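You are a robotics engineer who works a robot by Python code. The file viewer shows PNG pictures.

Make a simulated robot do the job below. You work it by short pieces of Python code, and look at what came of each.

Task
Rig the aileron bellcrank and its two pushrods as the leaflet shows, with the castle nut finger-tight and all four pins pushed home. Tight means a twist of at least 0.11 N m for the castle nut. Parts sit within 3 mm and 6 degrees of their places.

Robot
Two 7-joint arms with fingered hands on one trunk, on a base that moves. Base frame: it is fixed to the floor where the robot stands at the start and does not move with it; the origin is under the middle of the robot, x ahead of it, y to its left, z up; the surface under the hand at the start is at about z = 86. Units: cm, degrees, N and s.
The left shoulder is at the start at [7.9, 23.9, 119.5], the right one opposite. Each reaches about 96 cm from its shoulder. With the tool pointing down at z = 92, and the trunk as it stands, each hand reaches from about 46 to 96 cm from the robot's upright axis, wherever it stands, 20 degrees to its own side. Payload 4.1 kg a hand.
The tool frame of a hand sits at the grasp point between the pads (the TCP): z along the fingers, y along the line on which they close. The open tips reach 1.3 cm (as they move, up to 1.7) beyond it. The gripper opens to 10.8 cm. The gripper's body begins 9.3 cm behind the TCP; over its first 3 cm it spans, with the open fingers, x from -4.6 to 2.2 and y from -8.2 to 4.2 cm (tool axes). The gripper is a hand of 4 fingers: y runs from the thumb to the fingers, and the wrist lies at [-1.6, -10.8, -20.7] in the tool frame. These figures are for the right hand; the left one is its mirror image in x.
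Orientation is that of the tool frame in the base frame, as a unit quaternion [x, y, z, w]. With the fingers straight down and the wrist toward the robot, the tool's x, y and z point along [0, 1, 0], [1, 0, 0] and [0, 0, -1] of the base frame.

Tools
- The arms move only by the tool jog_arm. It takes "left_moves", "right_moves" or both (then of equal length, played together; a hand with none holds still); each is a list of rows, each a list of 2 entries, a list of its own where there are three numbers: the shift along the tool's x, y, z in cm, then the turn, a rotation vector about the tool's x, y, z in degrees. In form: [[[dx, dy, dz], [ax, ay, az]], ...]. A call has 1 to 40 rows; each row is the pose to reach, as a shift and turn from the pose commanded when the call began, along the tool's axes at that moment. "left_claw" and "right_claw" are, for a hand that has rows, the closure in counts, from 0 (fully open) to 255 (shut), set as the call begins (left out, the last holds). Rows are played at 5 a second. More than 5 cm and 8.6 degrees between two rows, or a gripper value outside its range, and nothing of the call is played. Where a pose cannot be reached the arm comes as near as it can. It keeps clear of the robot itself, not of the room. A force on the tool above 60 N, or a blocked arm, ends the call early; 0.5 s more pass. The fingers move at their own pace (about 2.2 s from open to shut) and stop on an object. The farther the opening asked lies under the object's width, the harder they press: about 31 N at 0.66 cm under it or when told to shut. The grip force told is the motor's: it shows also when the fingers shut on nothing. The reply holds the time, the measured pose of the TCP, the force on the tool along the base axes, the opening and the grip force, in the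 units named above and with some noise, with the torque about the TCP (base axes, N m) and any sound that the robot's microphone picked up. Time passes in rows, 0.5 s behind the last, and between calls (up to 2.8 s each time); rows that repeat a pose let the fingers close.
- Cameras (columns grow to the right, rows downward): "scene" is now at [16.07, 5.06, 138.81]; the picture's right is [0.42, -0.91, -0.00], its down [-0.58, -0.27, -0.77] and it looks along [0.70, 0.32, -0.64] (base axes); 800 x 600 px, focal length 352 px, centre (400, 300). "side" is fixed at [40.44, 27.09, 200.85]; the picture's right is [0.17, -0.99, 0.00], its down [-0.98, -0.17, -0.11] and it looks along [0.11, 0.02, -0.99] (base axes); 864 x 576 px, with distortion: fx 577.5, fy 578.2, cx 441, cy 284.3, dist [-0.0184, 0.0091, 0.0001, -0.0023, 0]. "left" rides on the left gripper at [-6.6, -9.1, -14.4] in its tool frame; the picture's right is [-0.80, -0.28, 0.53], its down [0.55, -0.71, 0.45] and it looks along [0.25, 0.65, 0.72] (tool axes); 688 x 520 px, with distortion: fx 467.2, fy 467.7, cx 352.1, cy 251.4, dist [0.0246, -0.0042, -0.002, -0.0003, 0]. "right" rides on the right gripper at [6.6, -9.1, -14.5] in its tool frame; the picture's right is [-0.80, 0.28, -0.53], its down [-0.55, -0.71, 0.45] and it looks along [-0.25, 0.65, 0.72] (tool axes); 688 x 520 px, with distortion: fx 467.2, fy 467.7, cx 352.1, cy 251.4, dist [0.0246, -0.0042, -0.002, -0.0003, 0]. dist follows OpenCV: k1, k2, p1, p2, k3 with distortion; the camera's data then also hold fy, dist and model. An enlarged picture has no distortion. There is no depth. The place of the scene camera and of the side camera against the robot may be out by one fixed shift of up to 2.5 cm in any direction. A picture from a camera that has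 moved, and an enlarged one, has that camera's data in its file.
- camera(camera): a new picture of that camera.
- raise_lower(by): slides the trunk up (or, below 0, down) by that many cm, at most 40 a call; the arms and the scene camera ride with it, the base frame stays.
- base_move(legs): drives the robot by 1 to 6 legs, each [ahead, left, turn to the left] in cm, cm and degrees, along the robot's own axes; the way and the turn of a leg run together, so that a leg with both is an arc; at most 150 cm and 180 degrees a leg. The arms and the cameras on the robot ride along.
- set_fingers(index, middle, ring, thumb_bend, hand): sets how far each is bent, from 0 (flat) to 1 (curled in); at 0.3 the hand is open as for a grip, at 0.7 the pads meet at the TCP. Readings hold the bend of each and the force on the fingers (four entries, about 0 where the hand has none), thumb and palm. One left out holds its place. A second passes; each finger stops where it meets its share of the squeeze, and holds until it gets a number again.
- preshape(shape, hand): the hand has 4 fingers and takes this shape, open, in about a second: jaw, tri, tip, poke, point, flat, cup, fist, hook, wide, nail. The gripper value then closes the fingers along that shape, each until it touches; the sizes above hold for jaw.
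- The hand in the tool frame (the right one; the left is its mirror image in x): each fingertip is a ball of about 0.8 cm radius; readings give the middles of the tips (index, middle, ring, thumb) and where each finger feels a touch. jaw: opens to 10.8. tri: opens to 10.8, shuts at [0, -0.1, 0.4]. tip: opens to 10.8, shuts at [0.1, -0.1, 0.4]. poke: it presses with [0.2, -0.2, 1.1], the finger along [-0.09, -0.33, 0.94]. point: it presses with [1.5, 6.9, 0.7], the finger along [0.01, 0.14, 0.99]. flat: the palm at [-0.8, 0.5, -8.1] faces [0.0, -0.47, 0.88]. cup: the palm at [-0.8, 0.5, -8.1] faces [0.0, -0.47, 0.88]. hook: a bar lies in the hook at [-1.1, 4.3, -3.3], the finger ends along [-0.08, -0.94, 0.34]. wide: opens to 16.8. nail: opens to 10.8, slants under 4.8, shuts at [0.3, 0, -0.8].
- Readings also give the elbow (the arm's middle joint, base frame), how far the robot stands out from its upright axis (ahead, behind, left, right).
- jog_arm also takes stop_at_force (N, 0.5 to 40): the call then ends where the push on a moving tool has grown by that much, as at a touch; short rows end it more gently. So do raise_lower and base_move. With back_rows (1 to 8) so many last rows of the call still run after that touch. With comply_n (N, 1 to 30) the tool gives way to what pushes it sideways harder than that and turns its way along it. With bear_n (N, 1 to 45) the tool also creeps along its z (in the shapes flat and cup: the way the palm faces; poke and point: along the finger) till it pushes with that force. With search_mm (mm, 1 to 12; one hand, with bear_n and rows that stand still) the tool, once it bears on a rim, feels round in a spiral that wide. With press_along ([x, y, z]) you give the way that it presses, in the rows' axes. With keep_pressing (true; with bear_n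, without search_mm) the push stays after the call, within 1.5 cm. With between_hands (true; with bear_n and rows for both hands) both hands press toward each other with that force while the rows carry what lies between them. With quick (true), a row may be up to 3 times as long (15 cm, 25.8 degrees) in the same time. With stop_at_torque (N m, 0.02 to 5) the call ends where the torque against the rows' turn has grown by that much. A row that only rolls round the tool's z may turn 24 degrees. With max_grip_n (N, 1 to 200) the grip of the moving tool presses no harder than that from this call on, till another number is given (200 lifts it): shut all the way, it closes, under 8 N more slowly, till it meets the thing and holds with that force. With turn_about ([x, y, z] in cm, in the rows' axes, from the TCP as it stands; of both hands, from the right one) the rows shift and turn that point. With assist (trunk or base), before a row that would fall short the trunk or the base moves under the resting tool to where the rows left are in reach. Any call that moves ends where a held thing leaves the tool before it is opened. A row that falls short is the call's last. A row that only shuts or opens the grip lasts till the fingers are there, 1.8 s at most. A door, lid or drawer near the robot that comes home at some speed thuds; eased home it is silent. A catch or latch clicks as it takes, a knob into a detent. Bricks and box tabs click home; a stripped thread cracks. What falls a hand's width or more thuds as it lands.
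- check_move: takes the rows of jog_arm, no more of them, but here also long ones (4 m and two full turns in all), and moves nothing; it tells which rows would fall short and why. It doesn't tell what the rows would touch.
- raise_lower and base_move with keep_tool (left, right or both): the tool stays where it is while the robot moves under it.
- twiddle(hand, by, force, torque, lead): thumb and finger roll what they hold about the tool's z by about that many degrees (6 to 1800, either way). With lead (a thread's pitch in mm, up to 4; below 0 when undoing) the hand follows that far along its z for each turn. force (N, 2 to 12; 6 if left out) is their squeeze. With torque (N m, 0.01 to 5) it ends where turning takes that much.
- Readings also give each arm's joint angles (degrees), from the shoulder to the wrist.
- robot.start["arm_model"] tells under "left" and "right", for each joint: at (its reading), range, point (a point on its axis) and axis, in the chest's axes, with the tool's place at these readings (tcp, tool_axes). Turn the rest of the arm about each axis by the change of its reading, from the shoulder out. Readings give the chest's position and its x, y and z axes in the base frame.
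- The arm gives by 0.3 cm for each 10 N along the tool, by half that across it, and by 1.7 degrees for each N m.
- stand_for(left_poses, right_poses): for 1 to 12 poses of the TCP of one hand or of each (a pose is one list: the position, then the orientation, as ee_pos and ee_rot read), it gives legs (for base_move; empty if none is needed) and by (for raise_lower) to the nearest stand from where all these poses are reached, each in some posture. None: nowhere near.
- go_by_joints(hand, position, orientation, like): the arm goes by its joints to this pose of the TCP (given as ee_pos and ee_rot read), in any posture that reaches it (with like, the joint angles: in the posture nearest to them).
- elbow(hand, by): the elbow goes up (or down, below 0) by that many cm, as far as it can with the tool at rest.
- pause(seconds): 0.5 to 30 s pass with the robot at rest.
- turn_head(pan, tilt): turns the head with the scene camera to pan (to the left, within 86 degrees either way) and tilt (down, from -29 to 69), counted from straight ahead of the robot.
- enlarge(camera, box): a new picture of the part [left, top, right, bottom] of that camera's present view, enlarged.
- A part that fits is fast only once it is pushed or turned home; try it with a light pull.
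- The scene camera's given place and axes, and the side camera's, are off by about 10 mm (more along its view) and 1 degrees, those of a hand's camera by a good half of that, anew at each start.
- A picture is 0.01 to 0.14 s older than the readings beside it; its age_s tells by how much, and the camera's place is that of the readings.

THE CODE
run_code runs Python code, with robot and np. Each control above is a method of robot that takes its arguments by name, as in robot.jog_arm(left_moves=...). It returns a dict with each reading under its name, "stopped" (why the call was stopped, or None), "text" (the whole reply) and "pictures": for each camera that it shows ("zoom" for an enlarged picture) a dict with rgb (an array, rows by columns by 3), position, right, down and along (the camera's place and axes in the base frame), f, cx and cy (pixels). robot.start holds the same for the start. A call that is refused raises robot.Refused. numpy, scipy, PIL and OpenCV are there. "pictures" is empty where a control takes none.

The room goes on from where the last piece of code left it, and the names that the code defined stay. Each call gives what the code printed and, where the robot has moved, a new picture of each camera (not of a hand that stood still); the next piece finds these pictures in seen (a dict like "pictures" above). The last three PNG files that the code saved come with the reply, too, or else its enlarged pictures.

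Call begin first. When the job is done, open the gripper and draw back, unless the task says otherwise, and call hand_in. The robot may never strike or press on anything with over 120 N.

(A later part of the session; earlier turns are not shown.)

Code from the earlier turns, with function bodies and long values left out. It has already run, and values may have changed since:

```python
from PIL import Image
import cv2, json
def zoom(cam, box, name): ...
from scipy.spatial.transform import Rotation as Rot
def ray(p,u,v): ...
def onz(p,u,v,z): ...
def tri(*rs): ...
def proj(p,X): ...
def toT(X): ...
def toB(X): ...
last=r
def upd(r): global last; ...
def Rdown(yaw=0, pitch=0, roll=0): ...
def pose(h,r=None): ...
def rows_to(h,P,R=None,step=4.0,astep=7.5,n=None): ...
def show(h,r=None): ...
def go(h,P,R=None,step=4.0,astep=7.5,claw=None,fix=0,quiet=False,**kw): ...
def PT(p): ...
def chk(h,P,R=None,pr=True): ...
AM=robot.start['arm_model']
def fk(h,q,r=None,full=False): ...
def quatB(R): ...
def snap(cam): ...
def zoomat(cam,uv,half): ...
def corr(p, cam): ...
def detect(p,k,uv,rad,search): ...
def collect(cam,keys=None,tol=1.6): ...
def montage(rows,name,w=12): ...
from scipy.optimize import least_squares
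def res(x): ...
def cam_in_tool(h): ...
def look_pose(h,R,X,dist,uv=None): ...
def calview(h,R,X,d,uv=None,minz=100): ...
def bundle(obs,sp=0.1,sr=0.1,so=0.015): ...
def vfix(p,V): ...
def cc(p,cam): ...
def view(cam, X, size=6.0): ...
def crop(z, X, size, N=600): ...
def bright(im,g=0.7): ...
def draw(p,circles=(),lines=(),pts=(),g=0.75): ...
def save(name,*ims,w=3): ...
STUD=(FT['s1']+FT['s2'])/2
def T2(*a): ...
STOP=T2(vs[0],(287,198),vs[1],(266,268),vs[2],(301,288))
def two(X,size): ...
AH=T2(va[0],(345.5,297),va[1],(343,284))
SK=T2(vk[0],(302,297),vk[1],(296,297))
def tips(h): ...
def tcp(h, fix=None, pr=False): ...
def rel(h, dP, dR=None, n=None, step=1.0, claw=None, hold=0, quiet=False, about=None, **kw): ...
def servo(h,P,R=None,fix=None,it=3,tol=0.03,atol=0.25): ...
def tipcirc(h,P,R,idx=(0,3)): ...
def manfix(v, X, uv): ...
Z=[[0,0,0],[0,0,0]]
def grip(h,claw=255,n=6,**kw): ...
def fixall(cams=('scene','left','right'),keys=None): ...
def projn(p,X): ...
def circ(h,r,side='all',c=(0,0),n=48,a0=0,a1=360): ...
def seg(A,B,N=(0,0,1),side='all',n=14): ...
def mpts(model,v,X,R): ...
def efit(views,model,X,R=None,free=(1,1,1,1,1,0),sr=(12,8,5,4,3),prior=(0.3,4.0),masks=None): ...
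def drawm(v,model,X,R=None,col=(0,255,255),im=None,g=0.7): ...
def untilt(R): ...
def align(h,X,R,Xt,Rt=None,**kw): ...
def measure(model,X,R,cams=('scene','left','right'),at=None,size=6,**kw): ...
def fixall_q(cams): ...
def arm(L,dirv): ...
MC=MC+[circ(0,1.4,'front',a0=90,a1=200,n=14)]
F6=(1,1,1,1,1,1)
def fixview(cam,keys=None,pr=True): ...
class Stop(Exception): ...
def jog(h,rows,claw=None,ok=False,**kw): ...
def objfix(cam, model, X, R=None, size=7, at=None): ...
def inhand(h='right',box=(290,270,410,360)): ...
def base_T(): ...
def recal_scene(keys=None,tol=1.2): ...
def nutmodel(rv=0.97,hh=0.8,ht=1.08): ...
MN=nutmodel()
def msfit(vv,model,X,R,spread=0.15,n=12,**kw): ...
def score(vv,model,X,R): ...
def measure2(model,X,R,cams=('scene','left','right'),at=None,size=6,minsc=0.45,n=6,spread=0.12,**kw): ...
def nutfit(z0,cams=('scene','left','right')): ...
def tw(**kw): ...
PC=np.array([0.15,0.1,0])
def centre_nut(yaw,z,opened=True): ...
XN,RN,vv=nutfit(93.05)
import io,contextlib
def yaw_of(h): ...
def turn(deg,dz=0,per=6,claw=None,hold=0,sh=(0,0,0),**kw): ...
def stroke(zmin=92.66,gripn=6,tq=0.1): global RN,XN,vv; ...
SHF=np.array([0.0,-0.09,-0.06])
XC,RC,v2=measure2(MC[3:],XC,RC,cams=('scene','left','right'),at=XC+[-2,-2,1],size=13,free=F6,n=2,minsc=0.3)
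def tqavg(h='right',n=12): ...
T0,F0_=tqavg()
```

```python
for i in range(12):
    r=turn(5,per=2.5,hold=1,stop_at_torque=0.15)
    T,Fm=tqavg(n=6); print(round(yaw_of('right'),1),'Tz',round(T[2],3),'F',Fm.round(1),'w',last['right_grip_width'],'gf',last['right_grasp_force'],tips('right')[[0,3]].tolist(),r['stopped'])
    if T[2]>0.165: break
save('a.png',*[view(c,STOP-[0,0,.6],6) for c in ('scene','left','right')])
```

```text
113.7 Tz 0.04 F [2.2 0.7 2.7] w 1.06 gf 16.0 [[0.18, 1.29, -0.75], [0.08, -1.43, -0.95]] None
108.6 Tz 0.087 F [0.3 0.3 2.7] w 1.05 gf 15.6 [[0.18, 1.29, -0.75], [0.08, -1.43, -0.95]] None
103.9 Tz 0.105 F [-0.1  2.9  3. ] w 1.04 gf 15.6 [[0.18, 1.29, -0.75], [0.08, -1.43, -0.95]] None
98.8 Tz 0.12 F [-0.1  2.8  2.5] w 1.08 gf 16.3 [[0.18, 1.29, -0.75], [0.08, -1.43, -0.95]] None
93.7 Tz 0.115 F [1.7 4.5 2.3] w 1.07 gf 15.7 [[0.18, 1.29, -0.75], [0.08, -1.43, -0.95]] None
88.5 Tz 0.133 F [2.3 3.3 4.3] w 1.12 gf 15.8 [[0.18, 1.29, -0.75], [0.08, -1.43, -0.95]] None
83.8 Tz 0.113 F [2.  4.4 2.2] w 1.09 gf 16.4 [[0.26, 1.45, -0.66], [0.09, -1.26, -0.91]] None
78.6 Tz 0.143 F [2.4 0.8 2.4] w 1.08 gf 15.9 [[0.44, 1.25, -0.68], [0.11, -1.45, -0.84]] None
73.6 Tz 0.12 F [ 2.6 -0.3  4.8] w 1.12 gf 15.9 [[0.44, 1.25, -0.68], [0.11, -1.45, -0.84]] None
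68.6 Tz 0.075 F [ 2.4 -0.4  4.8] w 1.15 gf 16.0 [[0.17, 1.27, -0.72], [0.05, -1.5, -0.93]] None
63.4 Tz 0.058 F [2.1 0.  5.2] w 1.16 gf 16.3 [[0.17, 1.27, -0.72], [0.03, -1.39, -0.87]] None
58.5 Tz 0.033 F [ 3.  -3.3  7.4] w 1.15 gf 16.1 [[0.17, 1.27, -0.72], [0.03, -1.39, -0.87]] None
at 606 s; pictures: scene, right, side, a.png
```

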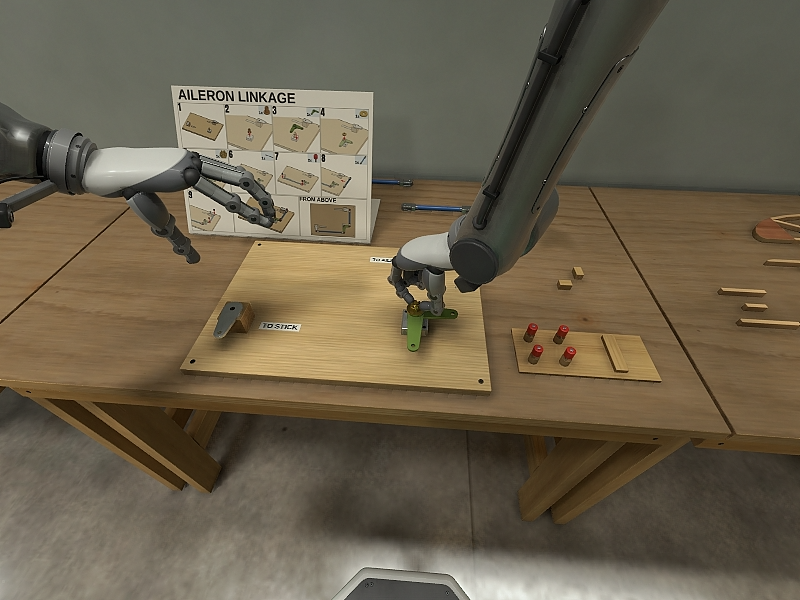

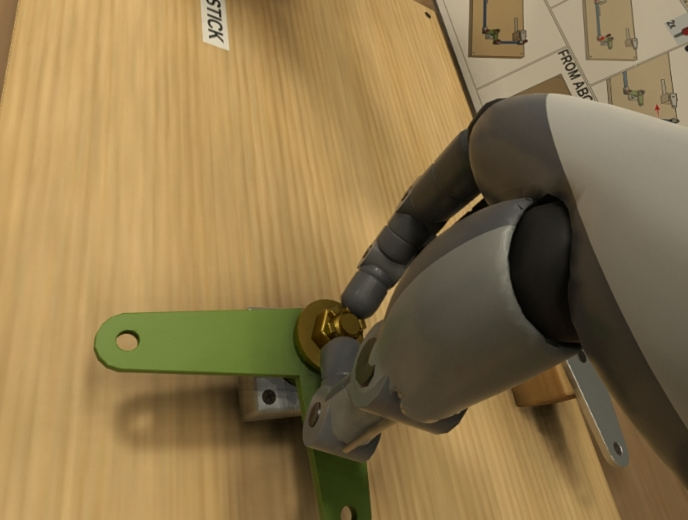

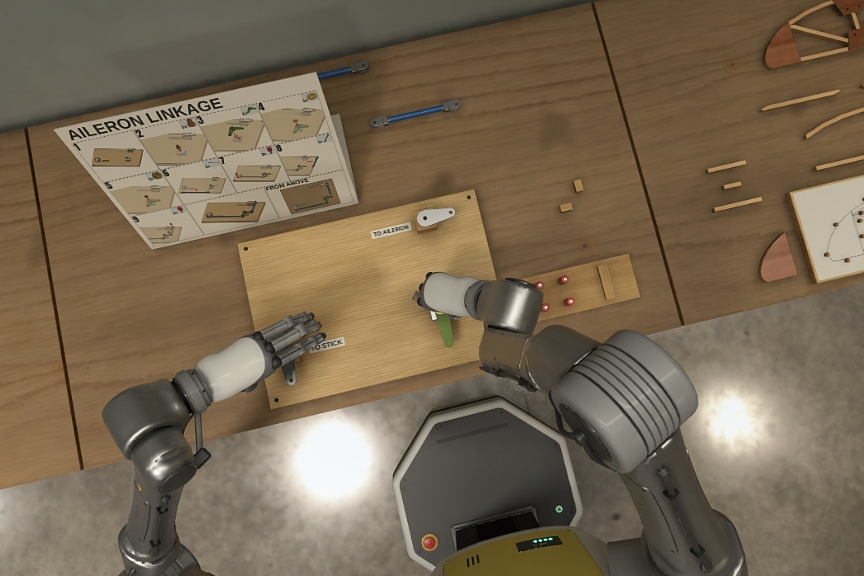

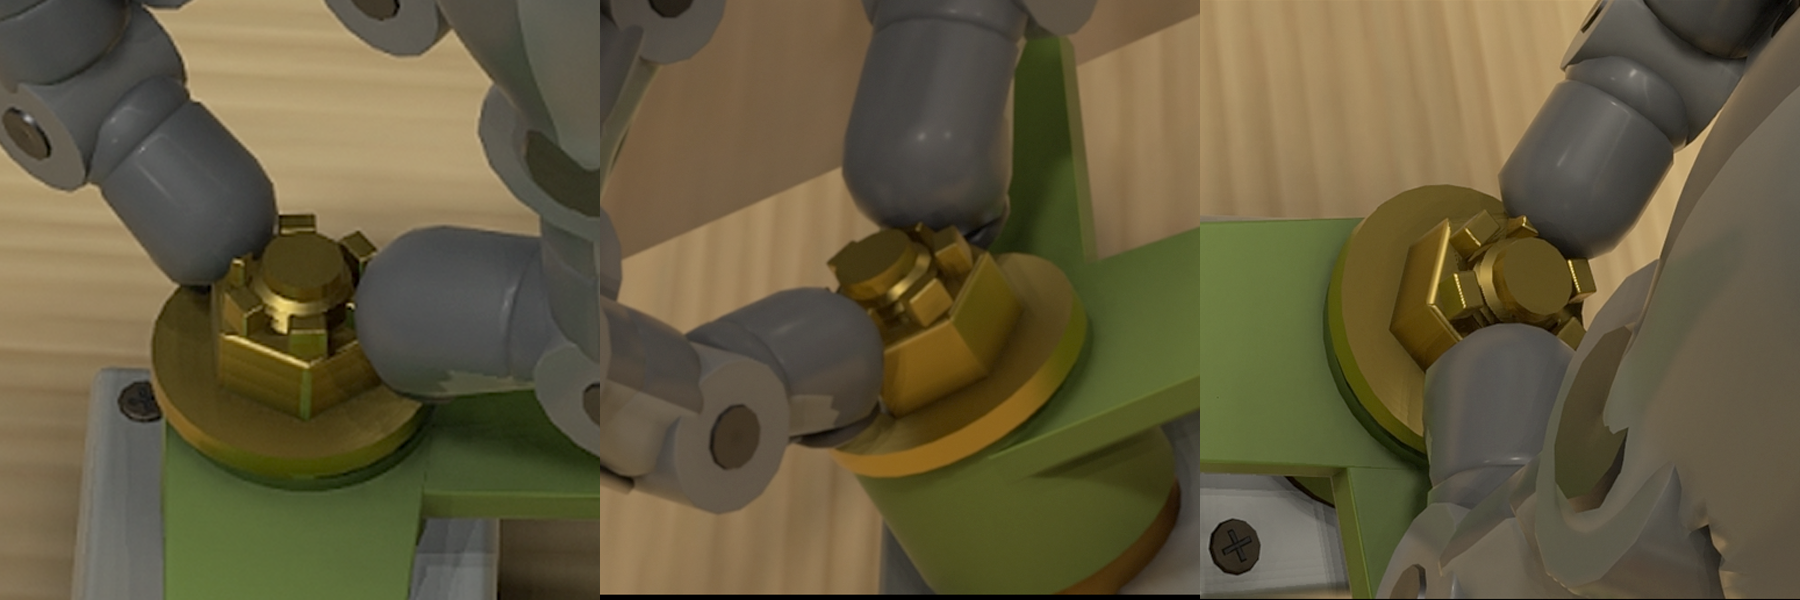

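```python
r=jog('right',[Z]*3,185); show('right')
r=rel('right',[0,0,4],step=1)
print(last['right_elbow'],last['right_joint angles'],last['chest position'])
for i in range(2):
    r=upd(robot.elbow(hand='right',by=-16)); print(r['stopped'],r['right_elbow'],r['right_joint angles'])
show('right')
XN,RN,vv=nutfit(92.39)
XC,RC,v2=measure2(MC[3:],XC,RC,cams=('scene','left'),at=XC+[-2,-2,1],size=13,free=F6,n=2,minsc=0.3); print(XC-STUD)
save('b.png',*[drawm(v,MN,XN,RN) for v in vv])
```

```text
right T [53.93  8.   92.67] ypr [58.5 -0.1  0. ] F [0.1 0.2 0.3] tq [-0.01  0.03  0.  ] w 2.99 gf 0.1 stop None
right T [53.65  8.12 96.37] ypr [58.5 -0.1 -0.1] F [ 1.1 -0.4  0.1] tq [ 0.01 -0.    0.  ] w 2.99 gf 0.2 stop None
[35.46, 7.26, 147.98] [139.9, 19.2, -145.0, 124.5, 143.0, 21.7, 3.3] [-2.3, 6.41, 118.13]
None [38.26, 4.4, 147.78] [136.5, 24.8, -138.3, 121.8, 160.4, 14.2, -16.9]
None [38.26, 4.4, 147.78] [136.5, 24.8, -138.3, 121.8, 160.2, 14.1, -16.7]
right T [53.66  8.12 96.34] ypr [58.5 -0.1  0. ] F [-0.1  0.1 -0.2] tq [ 0.01 -0.03 -0.01] w 2.99 gf 0.1 stop None
fit [53.619  8.195 92.375] rot [-0.81  1.22  7.5 ] inl 264 / 349 score [0.91 0.93 0.91]
nut [-0.02  -0.012 -1.303] z 92.37549484462778
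fit [53.635  8.173 90.036] rot [ 0.38 -0.63 -0.72] inl 374 / 384 score [0.95 0.97]
[ 0.003 -0.038  0.427]
at 611 s; pictures: scene, right, side, b.png
```

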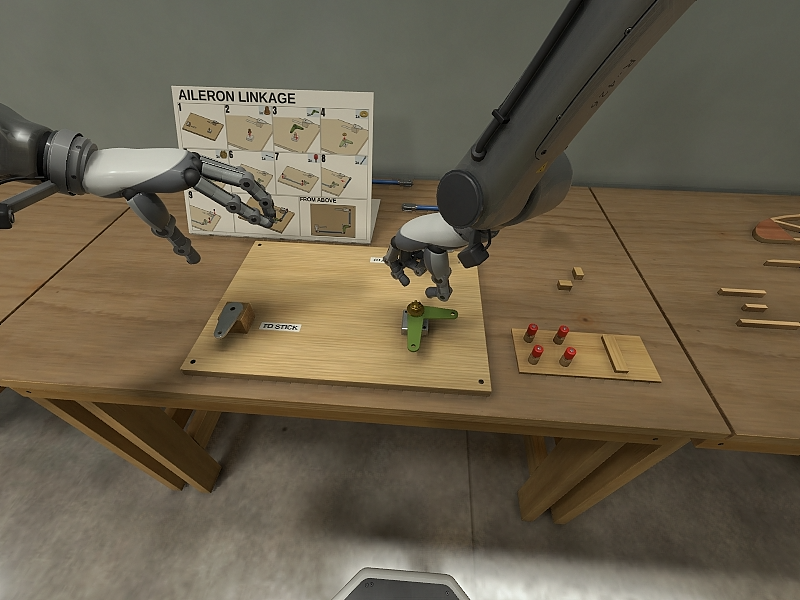

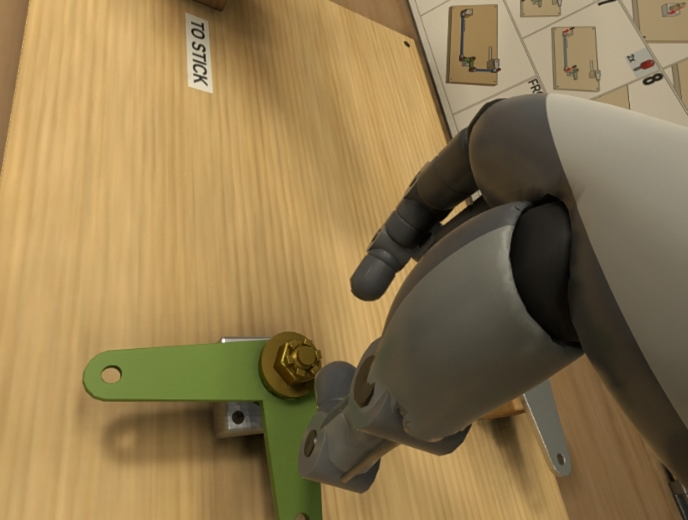

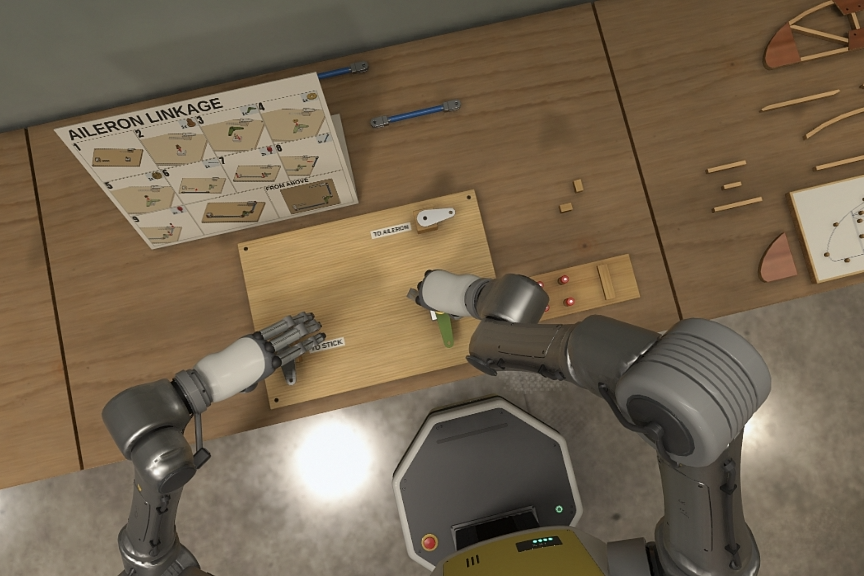

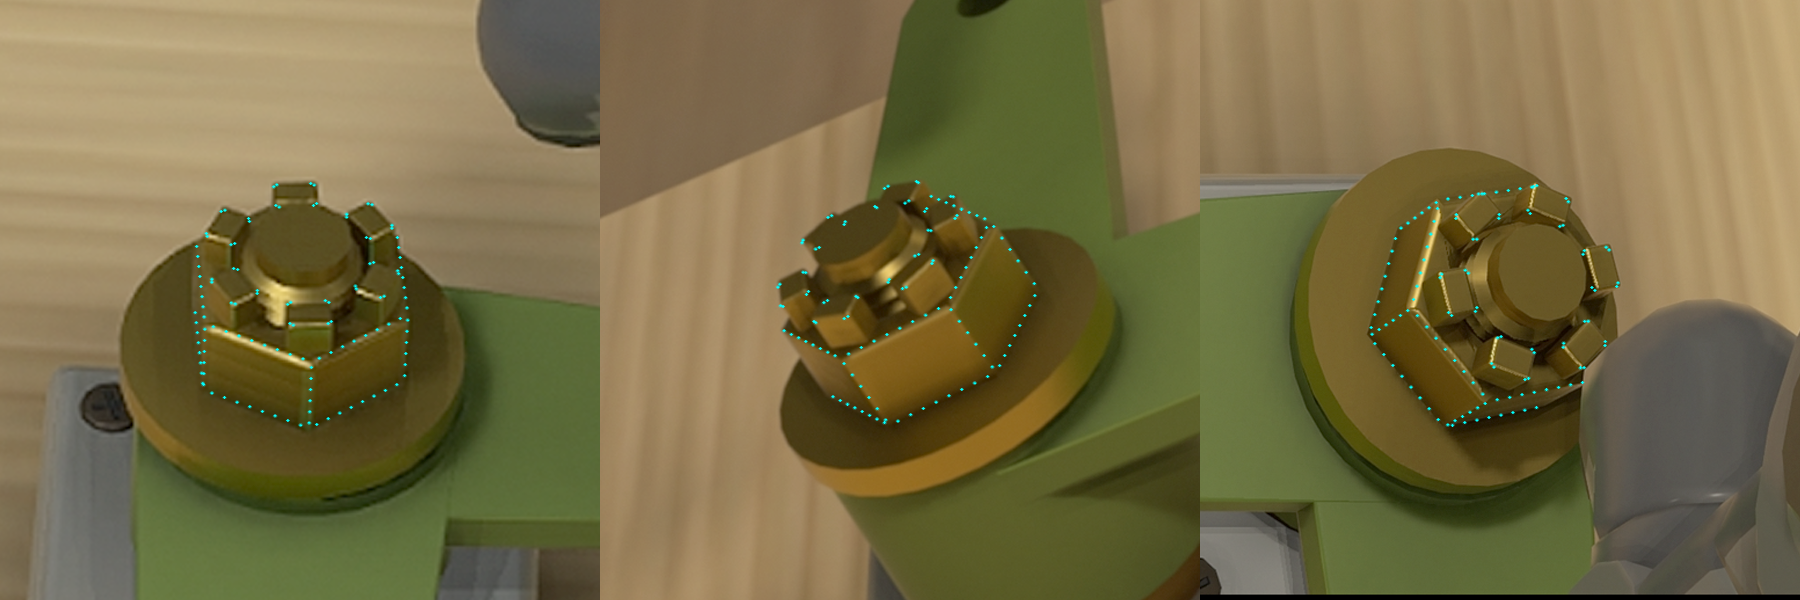

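```python
def ik(h,P,R,q0,elbow_z=None,w=0.002):
    lo,hi=np.array(AM[h]['range']).T
    def res(q):
        p,r_,pts_=fk(h,q,full=True)
        out=np.r_[p-P,Rot.from_matrix(r_@R.T).as_rotvec(degrees=True)*0.5,(q-q0)*w]
        if elbow_z is not None: out=np.r_[out,(pts_[3][2]-elbow_z)*0.05]
        return out
    s=least_squares(res,np.clip(q0,lo+4,hi-4),bounds=(lo+3,hi-3)); return s.x,np.abs(s.fun[:6]).max()
def repose(h,P,R,q0,elbow_z=None):
    q,e=ik(h,np.array(P,float),R,np.array(q0,float),elbow_z); print('ik',q.round(1),round(e,2),fk(h,q,full=True)[2][3].round(1))
    r=upd(robot.go_by_joints(hand=h,position=toB(P).tolist(),orientation=quatB(R),like=q.tolist())); show(h); print(r[h+'_joint angles'],toT(r[h+'_elbow']))
go('right',[56,4,104],Rdown(60)); go('right',[58,-8,110],Rdown(70))
repose('right',[58,-10,110],Rdown(80),[60,55,-45,120,80,-70,15],115)
```

```text
right T [ 55.99   3.81 104.18] ypr [60.1  0.   0.1] F [0.5 0.7 0.2] tq [-0.03 -0.01 -0.01] w 2.99 gf 0.0 stop None
right T [ 58.01  -7.81 110.01] ypr [69.9  0.   0. ] F [ 0.7 -0.1  1.1] tq [-0.04 -0.02  0.  ] w 2.99 gf 0.1 stop None
ik [ 61.5  58.3 -29.3 114.2 102.7 -83.7 -12.8] 0.0 [ 36.9 -43.3 115. ]
right T [ 58.03  -9.93 110.04] ypr [80.  -0.1  0.1] F [ 0.6  0.3 -0.8] tq [ 0.04  0.02 -0.03] w 2.99 gf 0.1 stop None
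[61.8, 59.0, -29.2, 114.9, 103.3, -83.3, -12.2] [ 36.894 -44.089 115.04 ]
at 616 s; pictures: scene, right, side
```

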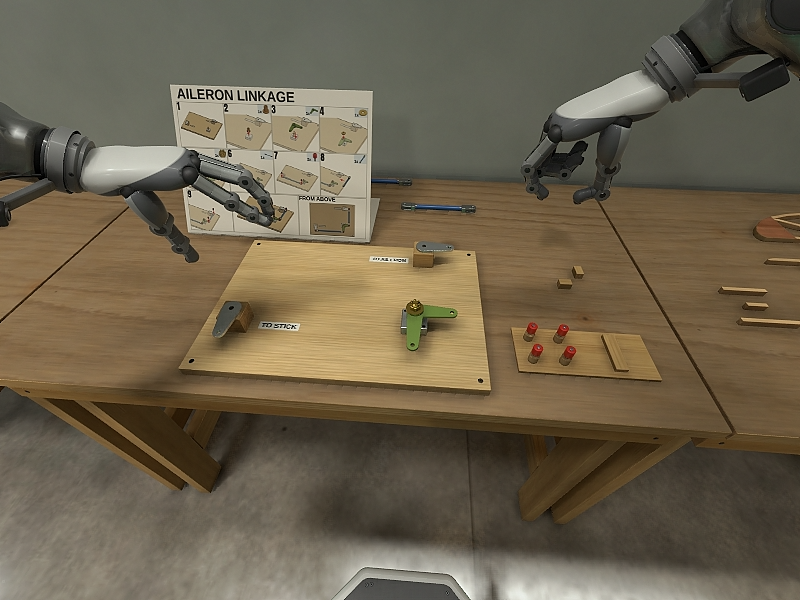

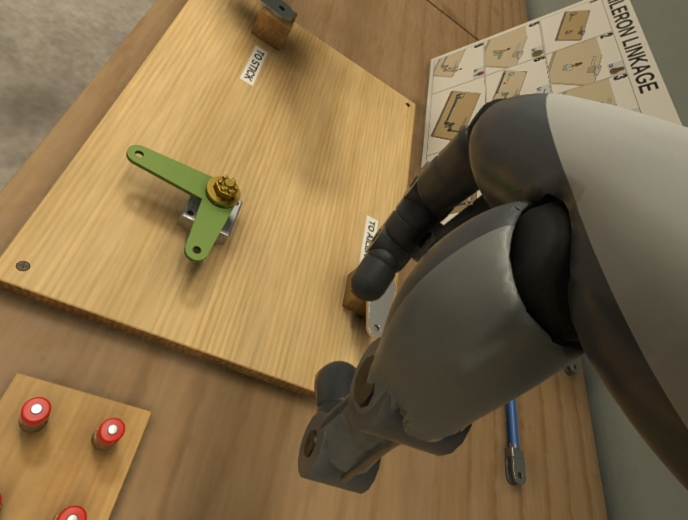

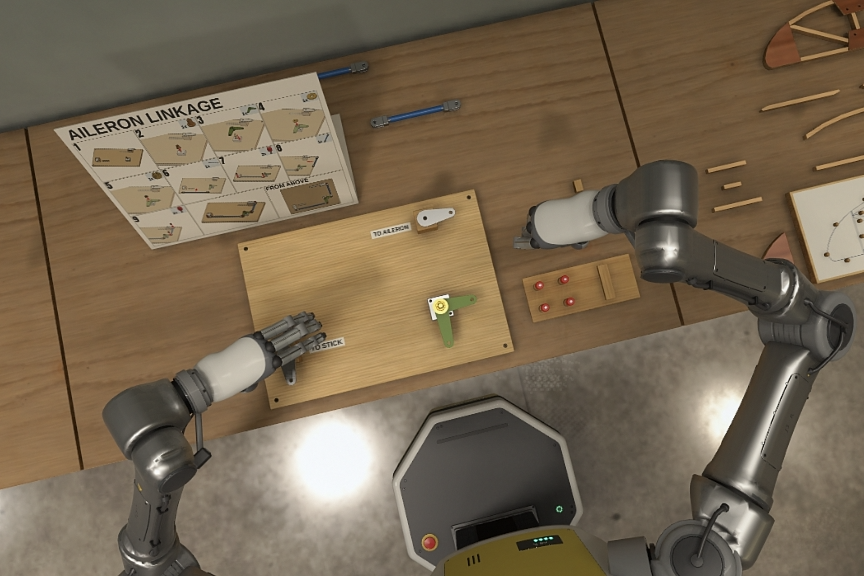

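```python
go('right',[53.7,8.1,98],Rdown(95),step=3)
print(centre_nut(95,94.5)); print(centre_nut(95,92.55)); print(centre_nut(95,92.5))
T0,F0_=tqavg(n=8); print('zero',T0,F0_); show('right')
r=grip('right',255,5,max_grip_n=7.5)
r=turn(3,per=3,hold=1)
r=grip('right',255,4,max_grip_n=16); print(tqavg(n=4))
r=turn(3,per=3,hold=1)
r=grip('right',255,4,max_grip_n=27); print(tqavg(n=6))
save('a.png',*[view(c,STOP-[0,0,.6],6) for c in ('scene','left','right')])
for i in range(8):
    r=turn(4,per=2,hold=1,stop_at_torque=0.15)
    T,Fm=tqavg(n=6); print(round(yaw_of('right'),1),'Tz',round(T[2],3),'F',Fm.round(1),'w',last['right_grip_width'],'gf',last['right_grasp_force'],tips('right')[[0,3]].tolist(),r['stopped'])
    if T[2]>0.185 or np.linalg.norm(Fm)>14: break
save('b.png',*[view(c,STOP-[0,0,.6],6) for c in ('scene','left','right')])
```

```text
right T [53.55  8.21 98.01] ypr [95.1  0.1 -0.1] F [ 0.3 -0.7 -0.7] tq [-0.02 -0.06 -0.01] w 2.99 gf 0.0 stop None
[ 0.108 -0.079 -3.496]
[ 0.016  0.178 -1.837]
[-0.103  0.005 -0.038]
zero [-0.009  0.004  0.005] [ 0.011 -0.031  0.134]
right T [53.93  8.18 92.54] ypr [94.6 -0.2  0.2] F [ 0.1 -0.2 -0.1] tq [-0.02  0.03 -0.01] w 2.99 gf 0.2 stop None
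right T [53.94  8.17 92.55] ypr [94.6 -0.2  0.2] F [-0.   0.3  0.2] tq [-0.01 -0.01  0.  ] w 1.34 gf 7.4 stop None
   tips [[0.3, 1.32, -0.73], [0.1, -1.52, -0.9]] [5.7, 0.0, 0.0, 0.0, 6.2, 0.0]
right T [53.9   8.12 92.51] ypr [91.8 -0.1  0.3] F [ 3.  -0.4  2.6] tq [-0.01  0.03 -0.05] w 1.15 gf 16.2 stop None
   tips [[0.38, 1.32, -0.77], [0.14, -1.4, -0.95]] [13.1, 0.1, 0.1, 0.0, 15.1, 0.0]
(array([-0.005,  0.032, -0.015]), array([ 2.97 , -0.737,  2.555]))
right T [53.91  8.1  92.55] ypr [89.  -0.1  0.4] F [ 3.2 -0.2  2.9] tq [0.04 0.02 0.02] w 1.05 gf 27.5 stop None
   tips [[0.31, 1.3, -0.69], [0.14, -1.4, -0.95]] [23.3, 0.1, 0.0, 0.1, 23.5, 0.1]
(array([0.031, 0.046, 0.005]), array([ 3.288, -0.102,  3.34 ]))
85.4 Tz 0.1 F [-0.   1.  -0.1] w 1.03 gf 27.3 [[0.29, 1.29, -0.71], [0.14, -1.4, -0.95]] stopped in row 3 (right hand): the torque grew by the amount asked; the commanded pose is now the measured one
81.7 Tz 0.197 F [0.5 0.2 2.5] w 1.03 gf 26.5 [[0.29, 1.29, -0.71], [0.14, -1.4, -0.95]] None
at 645 s; pictures: scene, right, side, a.png, b.png
```

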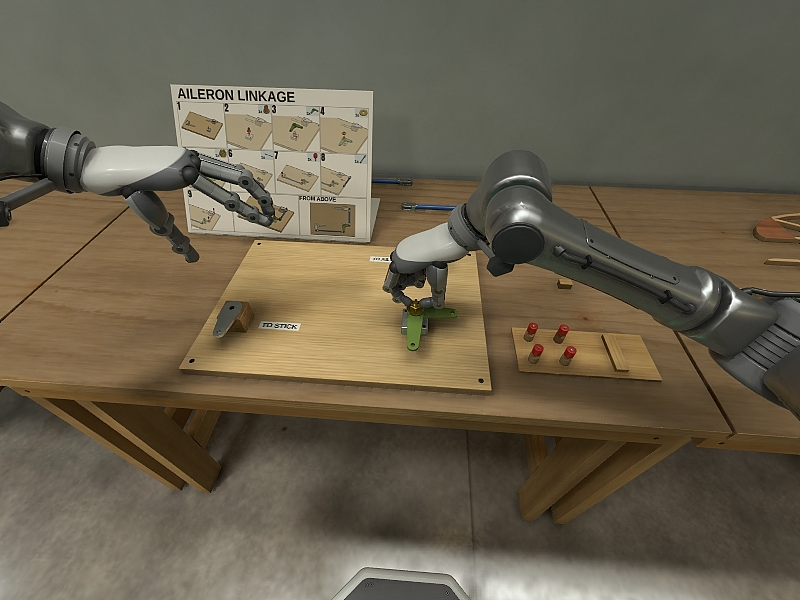

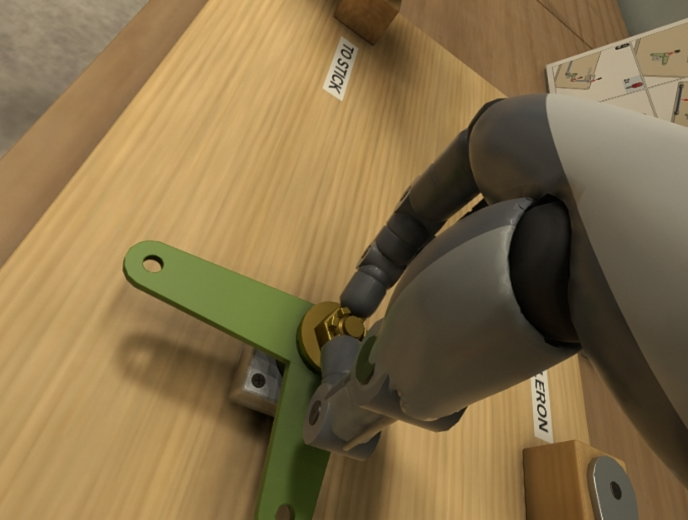

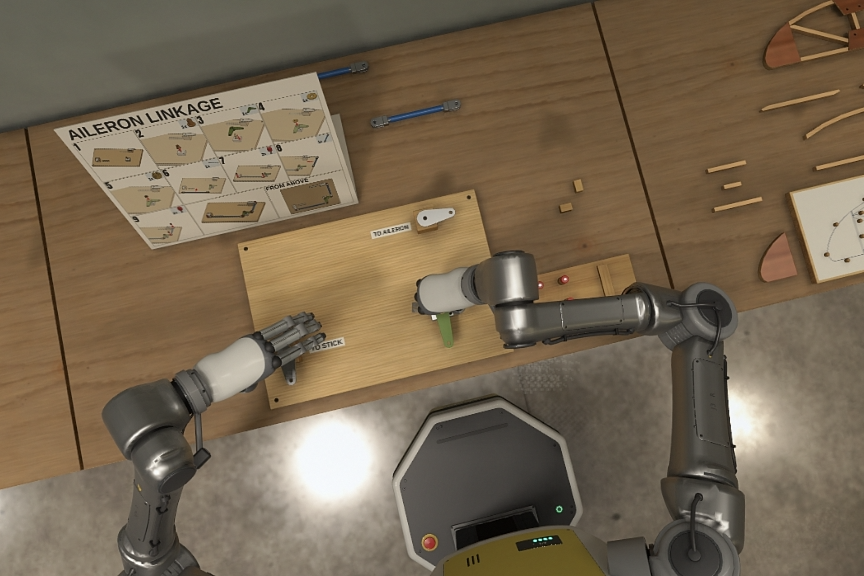

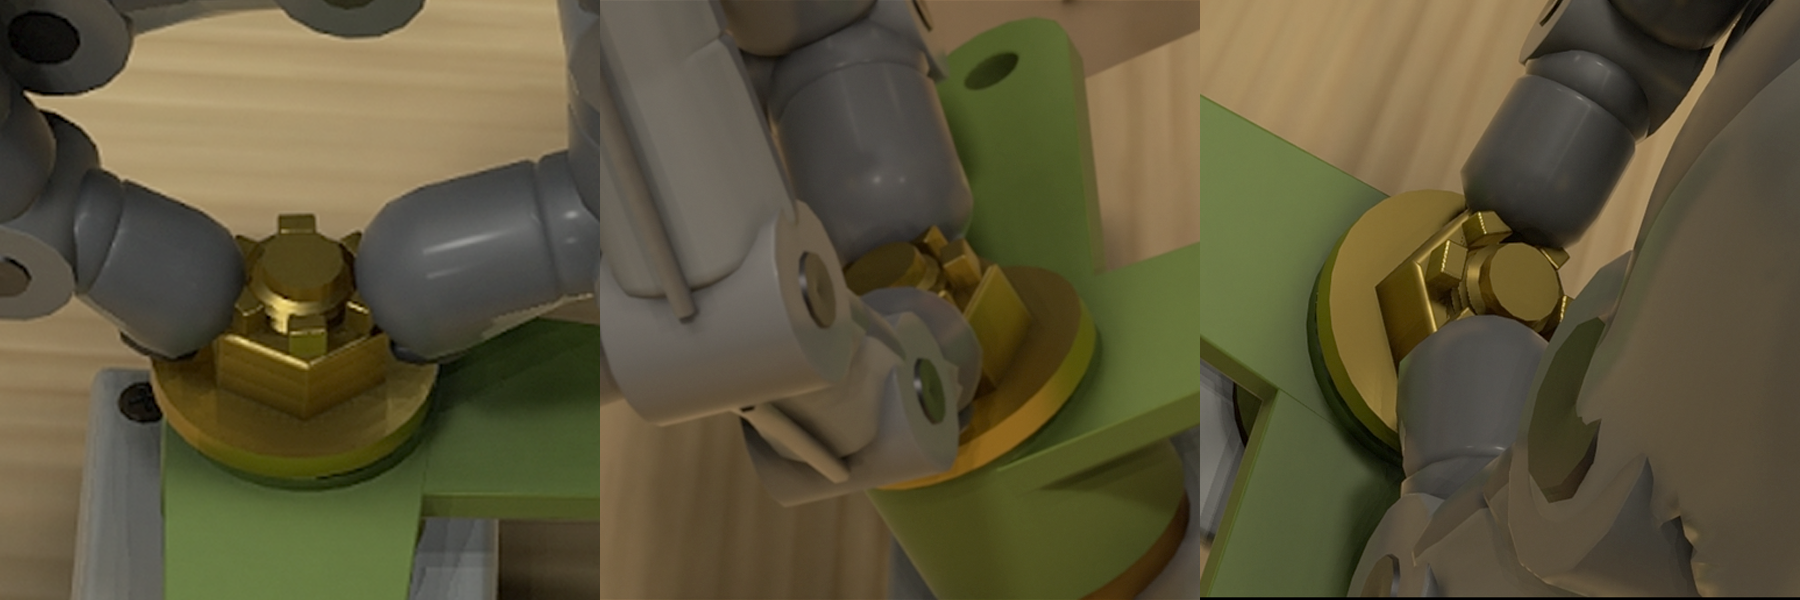

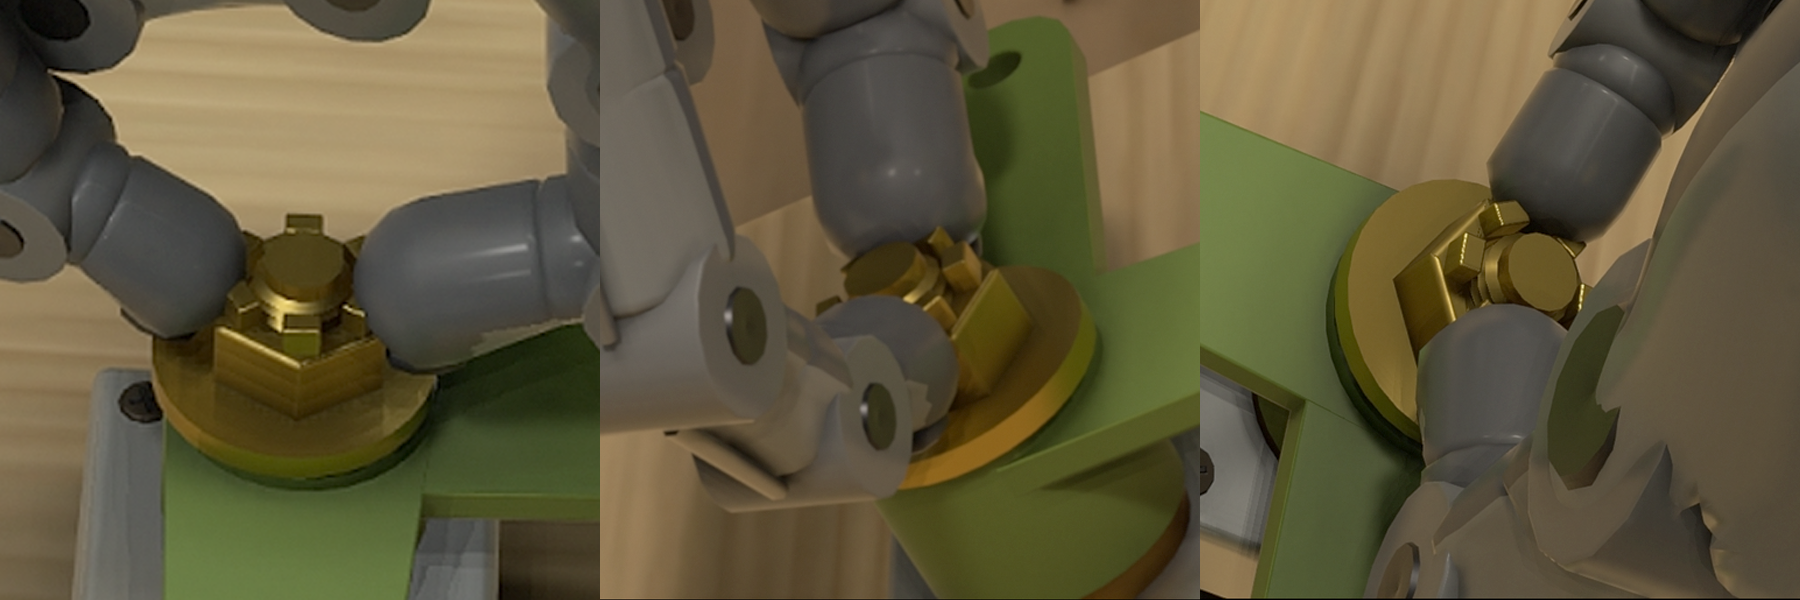

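```python
r=turn(3,per=1.5,hold=1,stop_at_torque=0.15)
T,Fm=tqavg(n=10); print(round(yaw_of('right'),1),'Tz',round(T[2],3),'F',Fm.round(1),'w',last['right_grip_width'],'gf',last['right_grasp_force'],r['stopped'])
save('a.png',*[view(c,STOP-[0,0,.6],6) for c in ('scene','left','right')])
r=jog('right',[Z]*3,185); show('right')
r=rel('right',[0,0,6],step=1)
go('right',[58,-12,106],Rdown(60))
XN,RN,vv=nutfit(92.38,cams=('scene','left','side'))
XC,RC,v2=measure2(MC[3:],XC,RC,cams=('scene','left','side'),at=XC+[-2,-2,1],size=13,free=F6,n=2,minsc=0.3); print(XC-STUD)
print('front hole',XC+RC@[-7,0,1.76],'right hole',XC+RC@[0,-6,1.76],SK,AH)
save('b.png',*[drawm(v,MN,XN,RN) for v in vv])
```

```text
78.4 Tz 0.208 F [3.8 0.6 0.3] w 1.03 gf 26.6 None
right T [53.76  8.03 92.71] ypr [78.2 -0.6 -0.2] F [0.9 0.2 0.2] tq [-0.02 -0.   -0.01] w 3.0 gf 0.1 stop None
right T [53.76  8.11 98.67] ypr [78.2 -0.5 -0.3] F [0.  0.1 0.8] tq [0.   0.03 0.02] w 3.0 gf 0.0 stop None
right T [ 58.06 -12.   106.02] ypr [60.3  0.   0.3] F [-0.6  0.1  1.1] tq [-0.01  0.01  0.01] w 3.0 gf 0.0 stop None
fit [53.64   8.208 92.366] rot [-0.25  0.17 -0.5 ] inl 285 / 354 score [0.91 0.91 0.98]
nut [ 0.001  0.001 -1.313] z 92.36564151473799
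fit [53.638  8.178 90.034] rot [ 0.28 -0.67 -0.89] inl 480 / 532 score [0.95 0.99 1.  ]
[ 0.006 -0.034  0.425]
front hole [46.619  8.278 91.712] right hole [53.525  2.17  91.764] [46.634 38.221 91.791] [70.641  2.221 91.806]
at 656 s; pictures: scene, right, side, a.png, b.png
```

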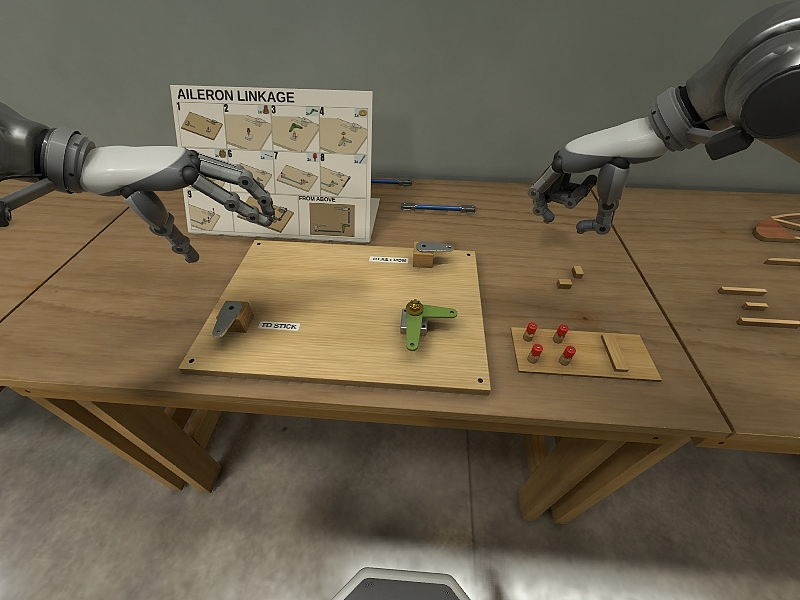

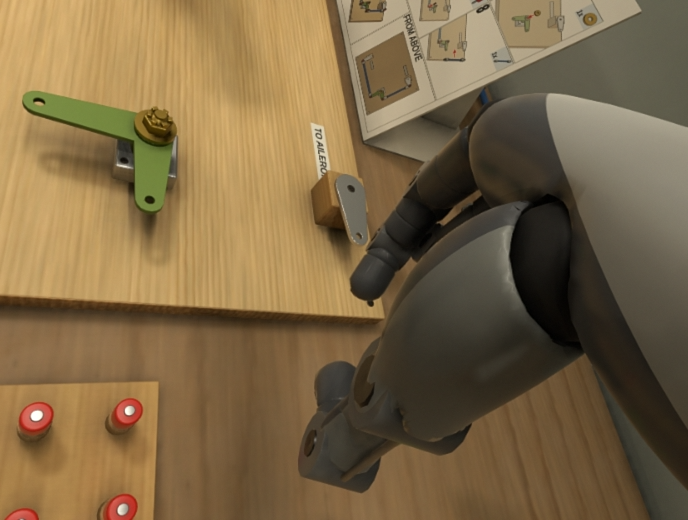

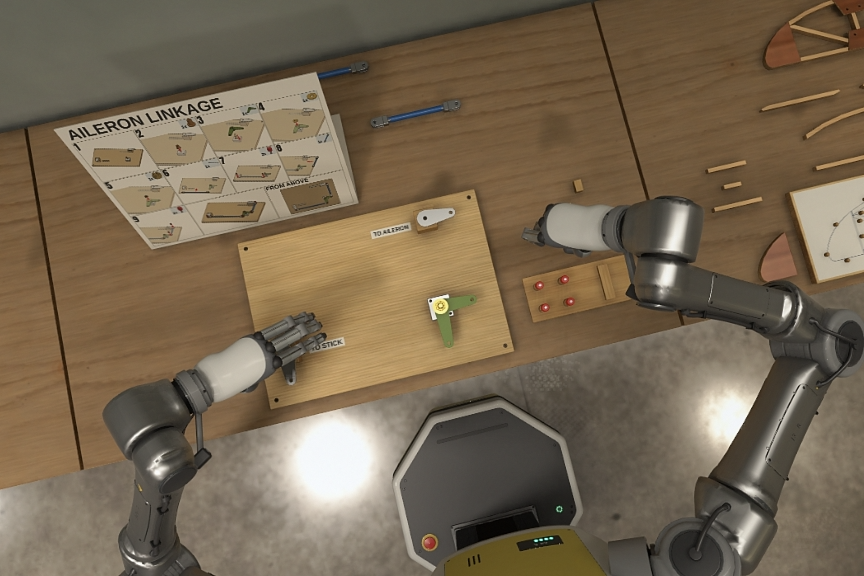

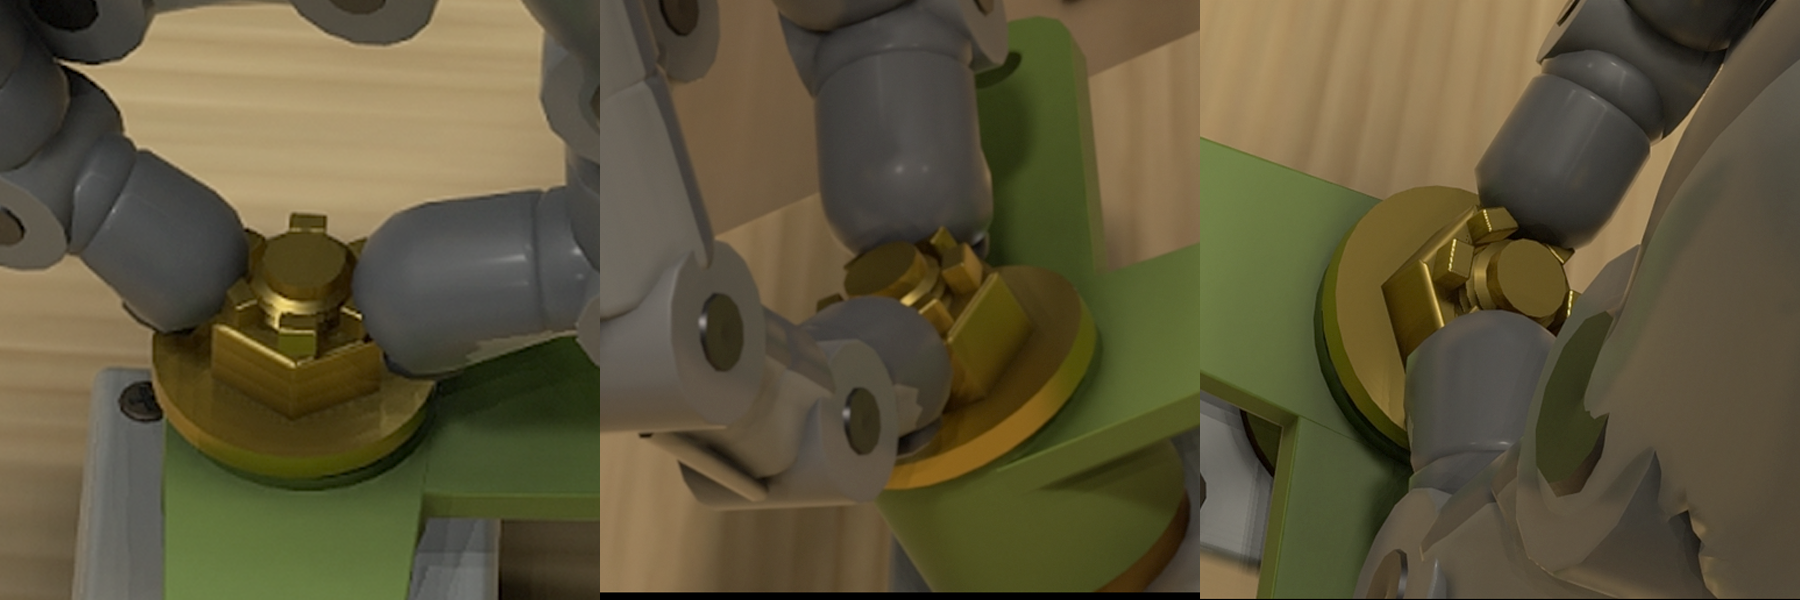

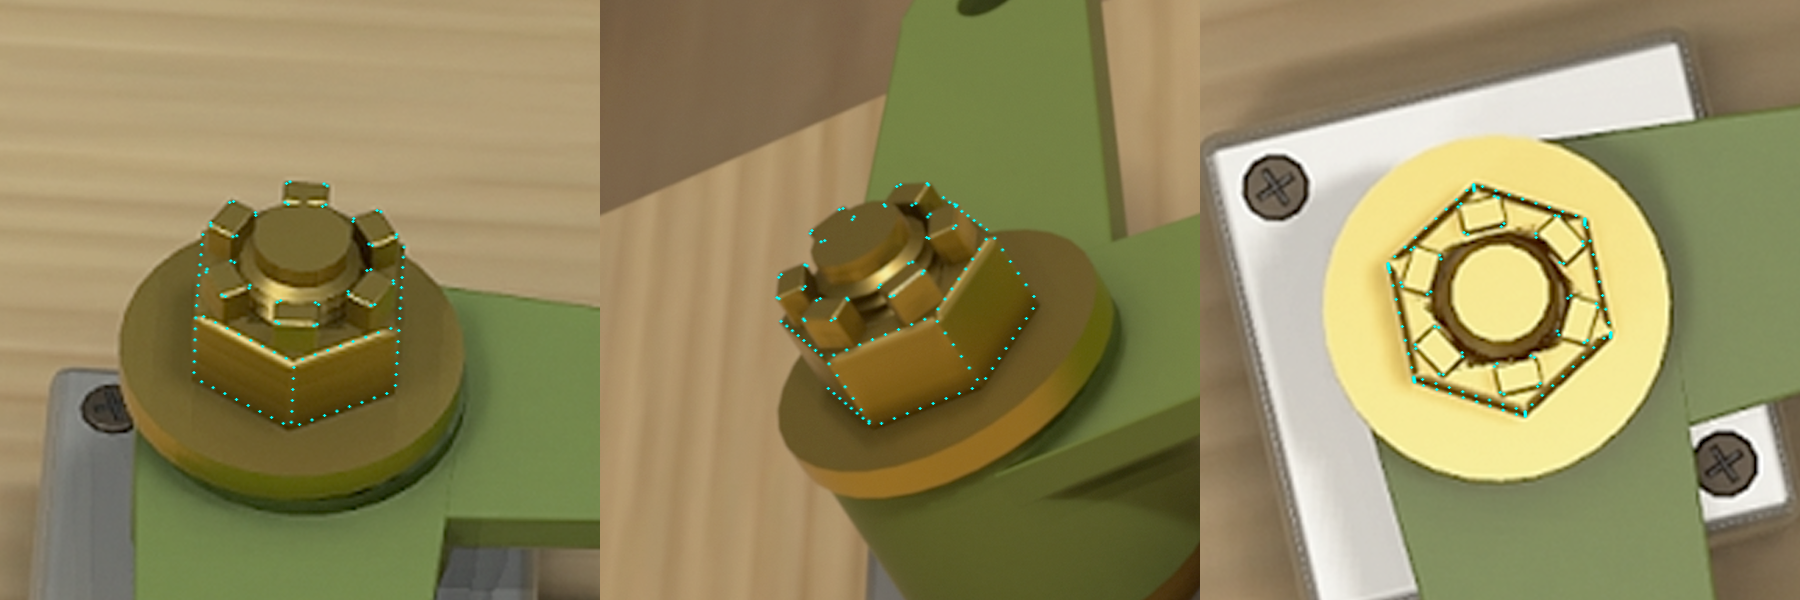

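```python
def avgsnap(cam,n=4):
    ps=[snap(cam) for i in range(n)]; p=cc(ps[0],cam); p['rgb']=np.mean([q['rgb'].astype(np.float32) for q in ps],0); return p
def rect(p,u,vs,zs):
    V,Zz=np.meshgrid(vs,zs); X=np.stack([np.full_like(V,u),V,Zz],-1).reshape(-1,3)-p['position']
    c=np.stack([X@p['right'],X@p['down'],X@p['along']],1)
    K=np.array([[p['f'],0,p['cx']],[0,p.get('fy',p['f']),p['cy']],[0,0,1.]]); d=np.array(p['dist'],float) if p.get('dist') is not None else np.zeros(5)
    uv=cv2.projectPoints(c.reshape(-1,1,3),np.zeros(3),np.zeros(3),K,d)[0].reshape(*V.shape,2).astype(np.float32)
    return cv2.remap(p['rgb'].mean(2).astype(np.float32),uv[...,0]-.5,uv[...,1]-.5,cv2.INTER_LINEAR)
pa=avgsnap('side'); pb=avgsnap('scene')
vs_=np.arange(100,30,-0.25); 
out=[]
vs_=np.arange(16,-8,-0.2); zs_=np.arange(100,87,-0.2)
def hp(a): a=np.log(a+1); return cv2.GaussianBlur(a,(0,0),2)-cv2.GaussianBlur(a,(0,0),12)
for u in np.arange(108,118,0.5):
    A=hp(rect(pa,u,vs_,zs_)); B=hp(rect(pb,u,vs_,zs_)); out.append((u,np.corrcoef(A.ravel(),B.ravel())[0,1]))
print(np.array(out).T.round(2))
vs_=np.arange(40,-40,-0.1); zs_=np.arange(112,80,-0.1)
def st(a): return np.clip(128+2500*hp(a),0,255).astype(np.uint8)
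def st2(a): return np.clip(128+(a-np.median(a))*6,0,255).astype(np.uint8)
Image.fromarray(np.vstack([st2(rect(p,110.5,vs_,zs_)) for p in (pa,pb)])).save('a.png')
```

```text
[[108.   108.5  109.   109.5  110.   110.5  111.   111.5  112.   112.5  113.   113.5  114.   114.5  115.   115.5  116.   116.5  117.   117.5 ]
 [  0.06   0.2    0.15   0.11   0.08   0.07   0.08   0.08   0.07   0.05   0.03   0.    -0.04  -0.1   -0.17  -0.19  -0.17  -0.14  -0.12  -0.11]]
at 656 s; pictures: a.png
```

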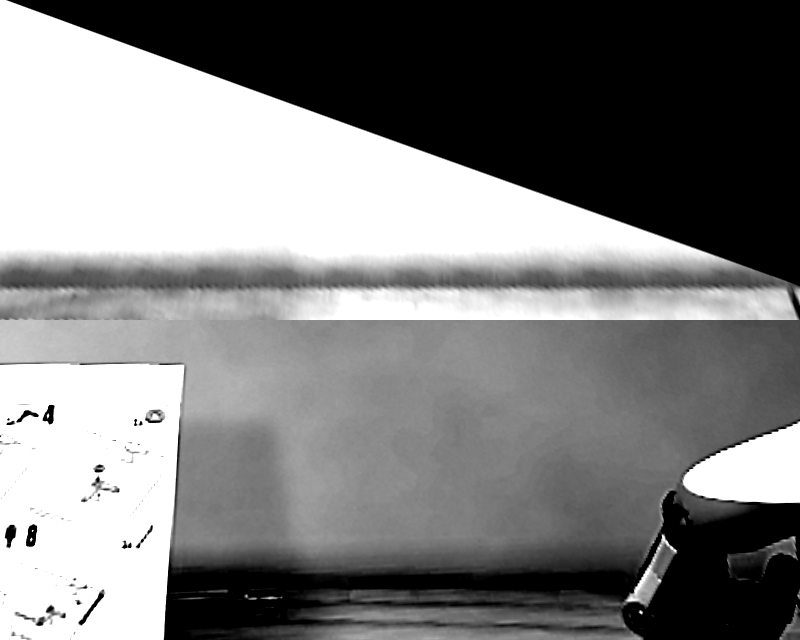

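```python
for u in (109,110,111,112,114):
    zs_=np.arange(108,84,-0.1); res_=[]
    for p,vs_ in ((pa,np.arange(24,20,-0.1)),(pb,np.arange(20,15,-0.1))):
        pr=cv2.GaussianBlur(rect(p,u,vs_,zs_).mean(1)[:,None],(0,0),3)[:,0]; g=np.gradient(pr)
        m=(zs_>95)&(zs_<105); m2=(zs_>85)&(zs_<90)
        res_.append((zs_[m][g[m].argmin()].round(1),zs_[m2][g[m2].argmin()].round(1)))
    print(u,res_)
vs_=np.arange(40,-0,-0.1); zs_=np.arange(112,80,-0.1)
def st3(a,c): return np.clip(128+(a-c)*8,0,255).astype(np.uint8)
A=rect(pa,110.5,vs_,zs_); B=rect(pb,110.5,vs_,zs_)
Image.fromarray(np.hstack([st3(A,A[170,250]),st3(B,B[170,250])])).save('a.png')
```

```text
109 [(np.float64(103.7), np.float64(87.9)), (np.float64(102.5), np.float64(85.0))]
110 [(np.float64(102.2), np.float64(86.1)), (np.float64(102.1), np.float64(87.5))]
111 [(np.float64(100.7), np.float64(85.6)), (np.float64(101.8), np.float64(87.0))]
112 [(np.float64(99.1), np.float64(85.0)), (np.float64(101.4), np.float64(86.5))]
114 [(np.float64(96.0), np.float64(87.7)), (np.float64(100.8), np.float64(85.5))]
at 656 s; pictures: a.png
```

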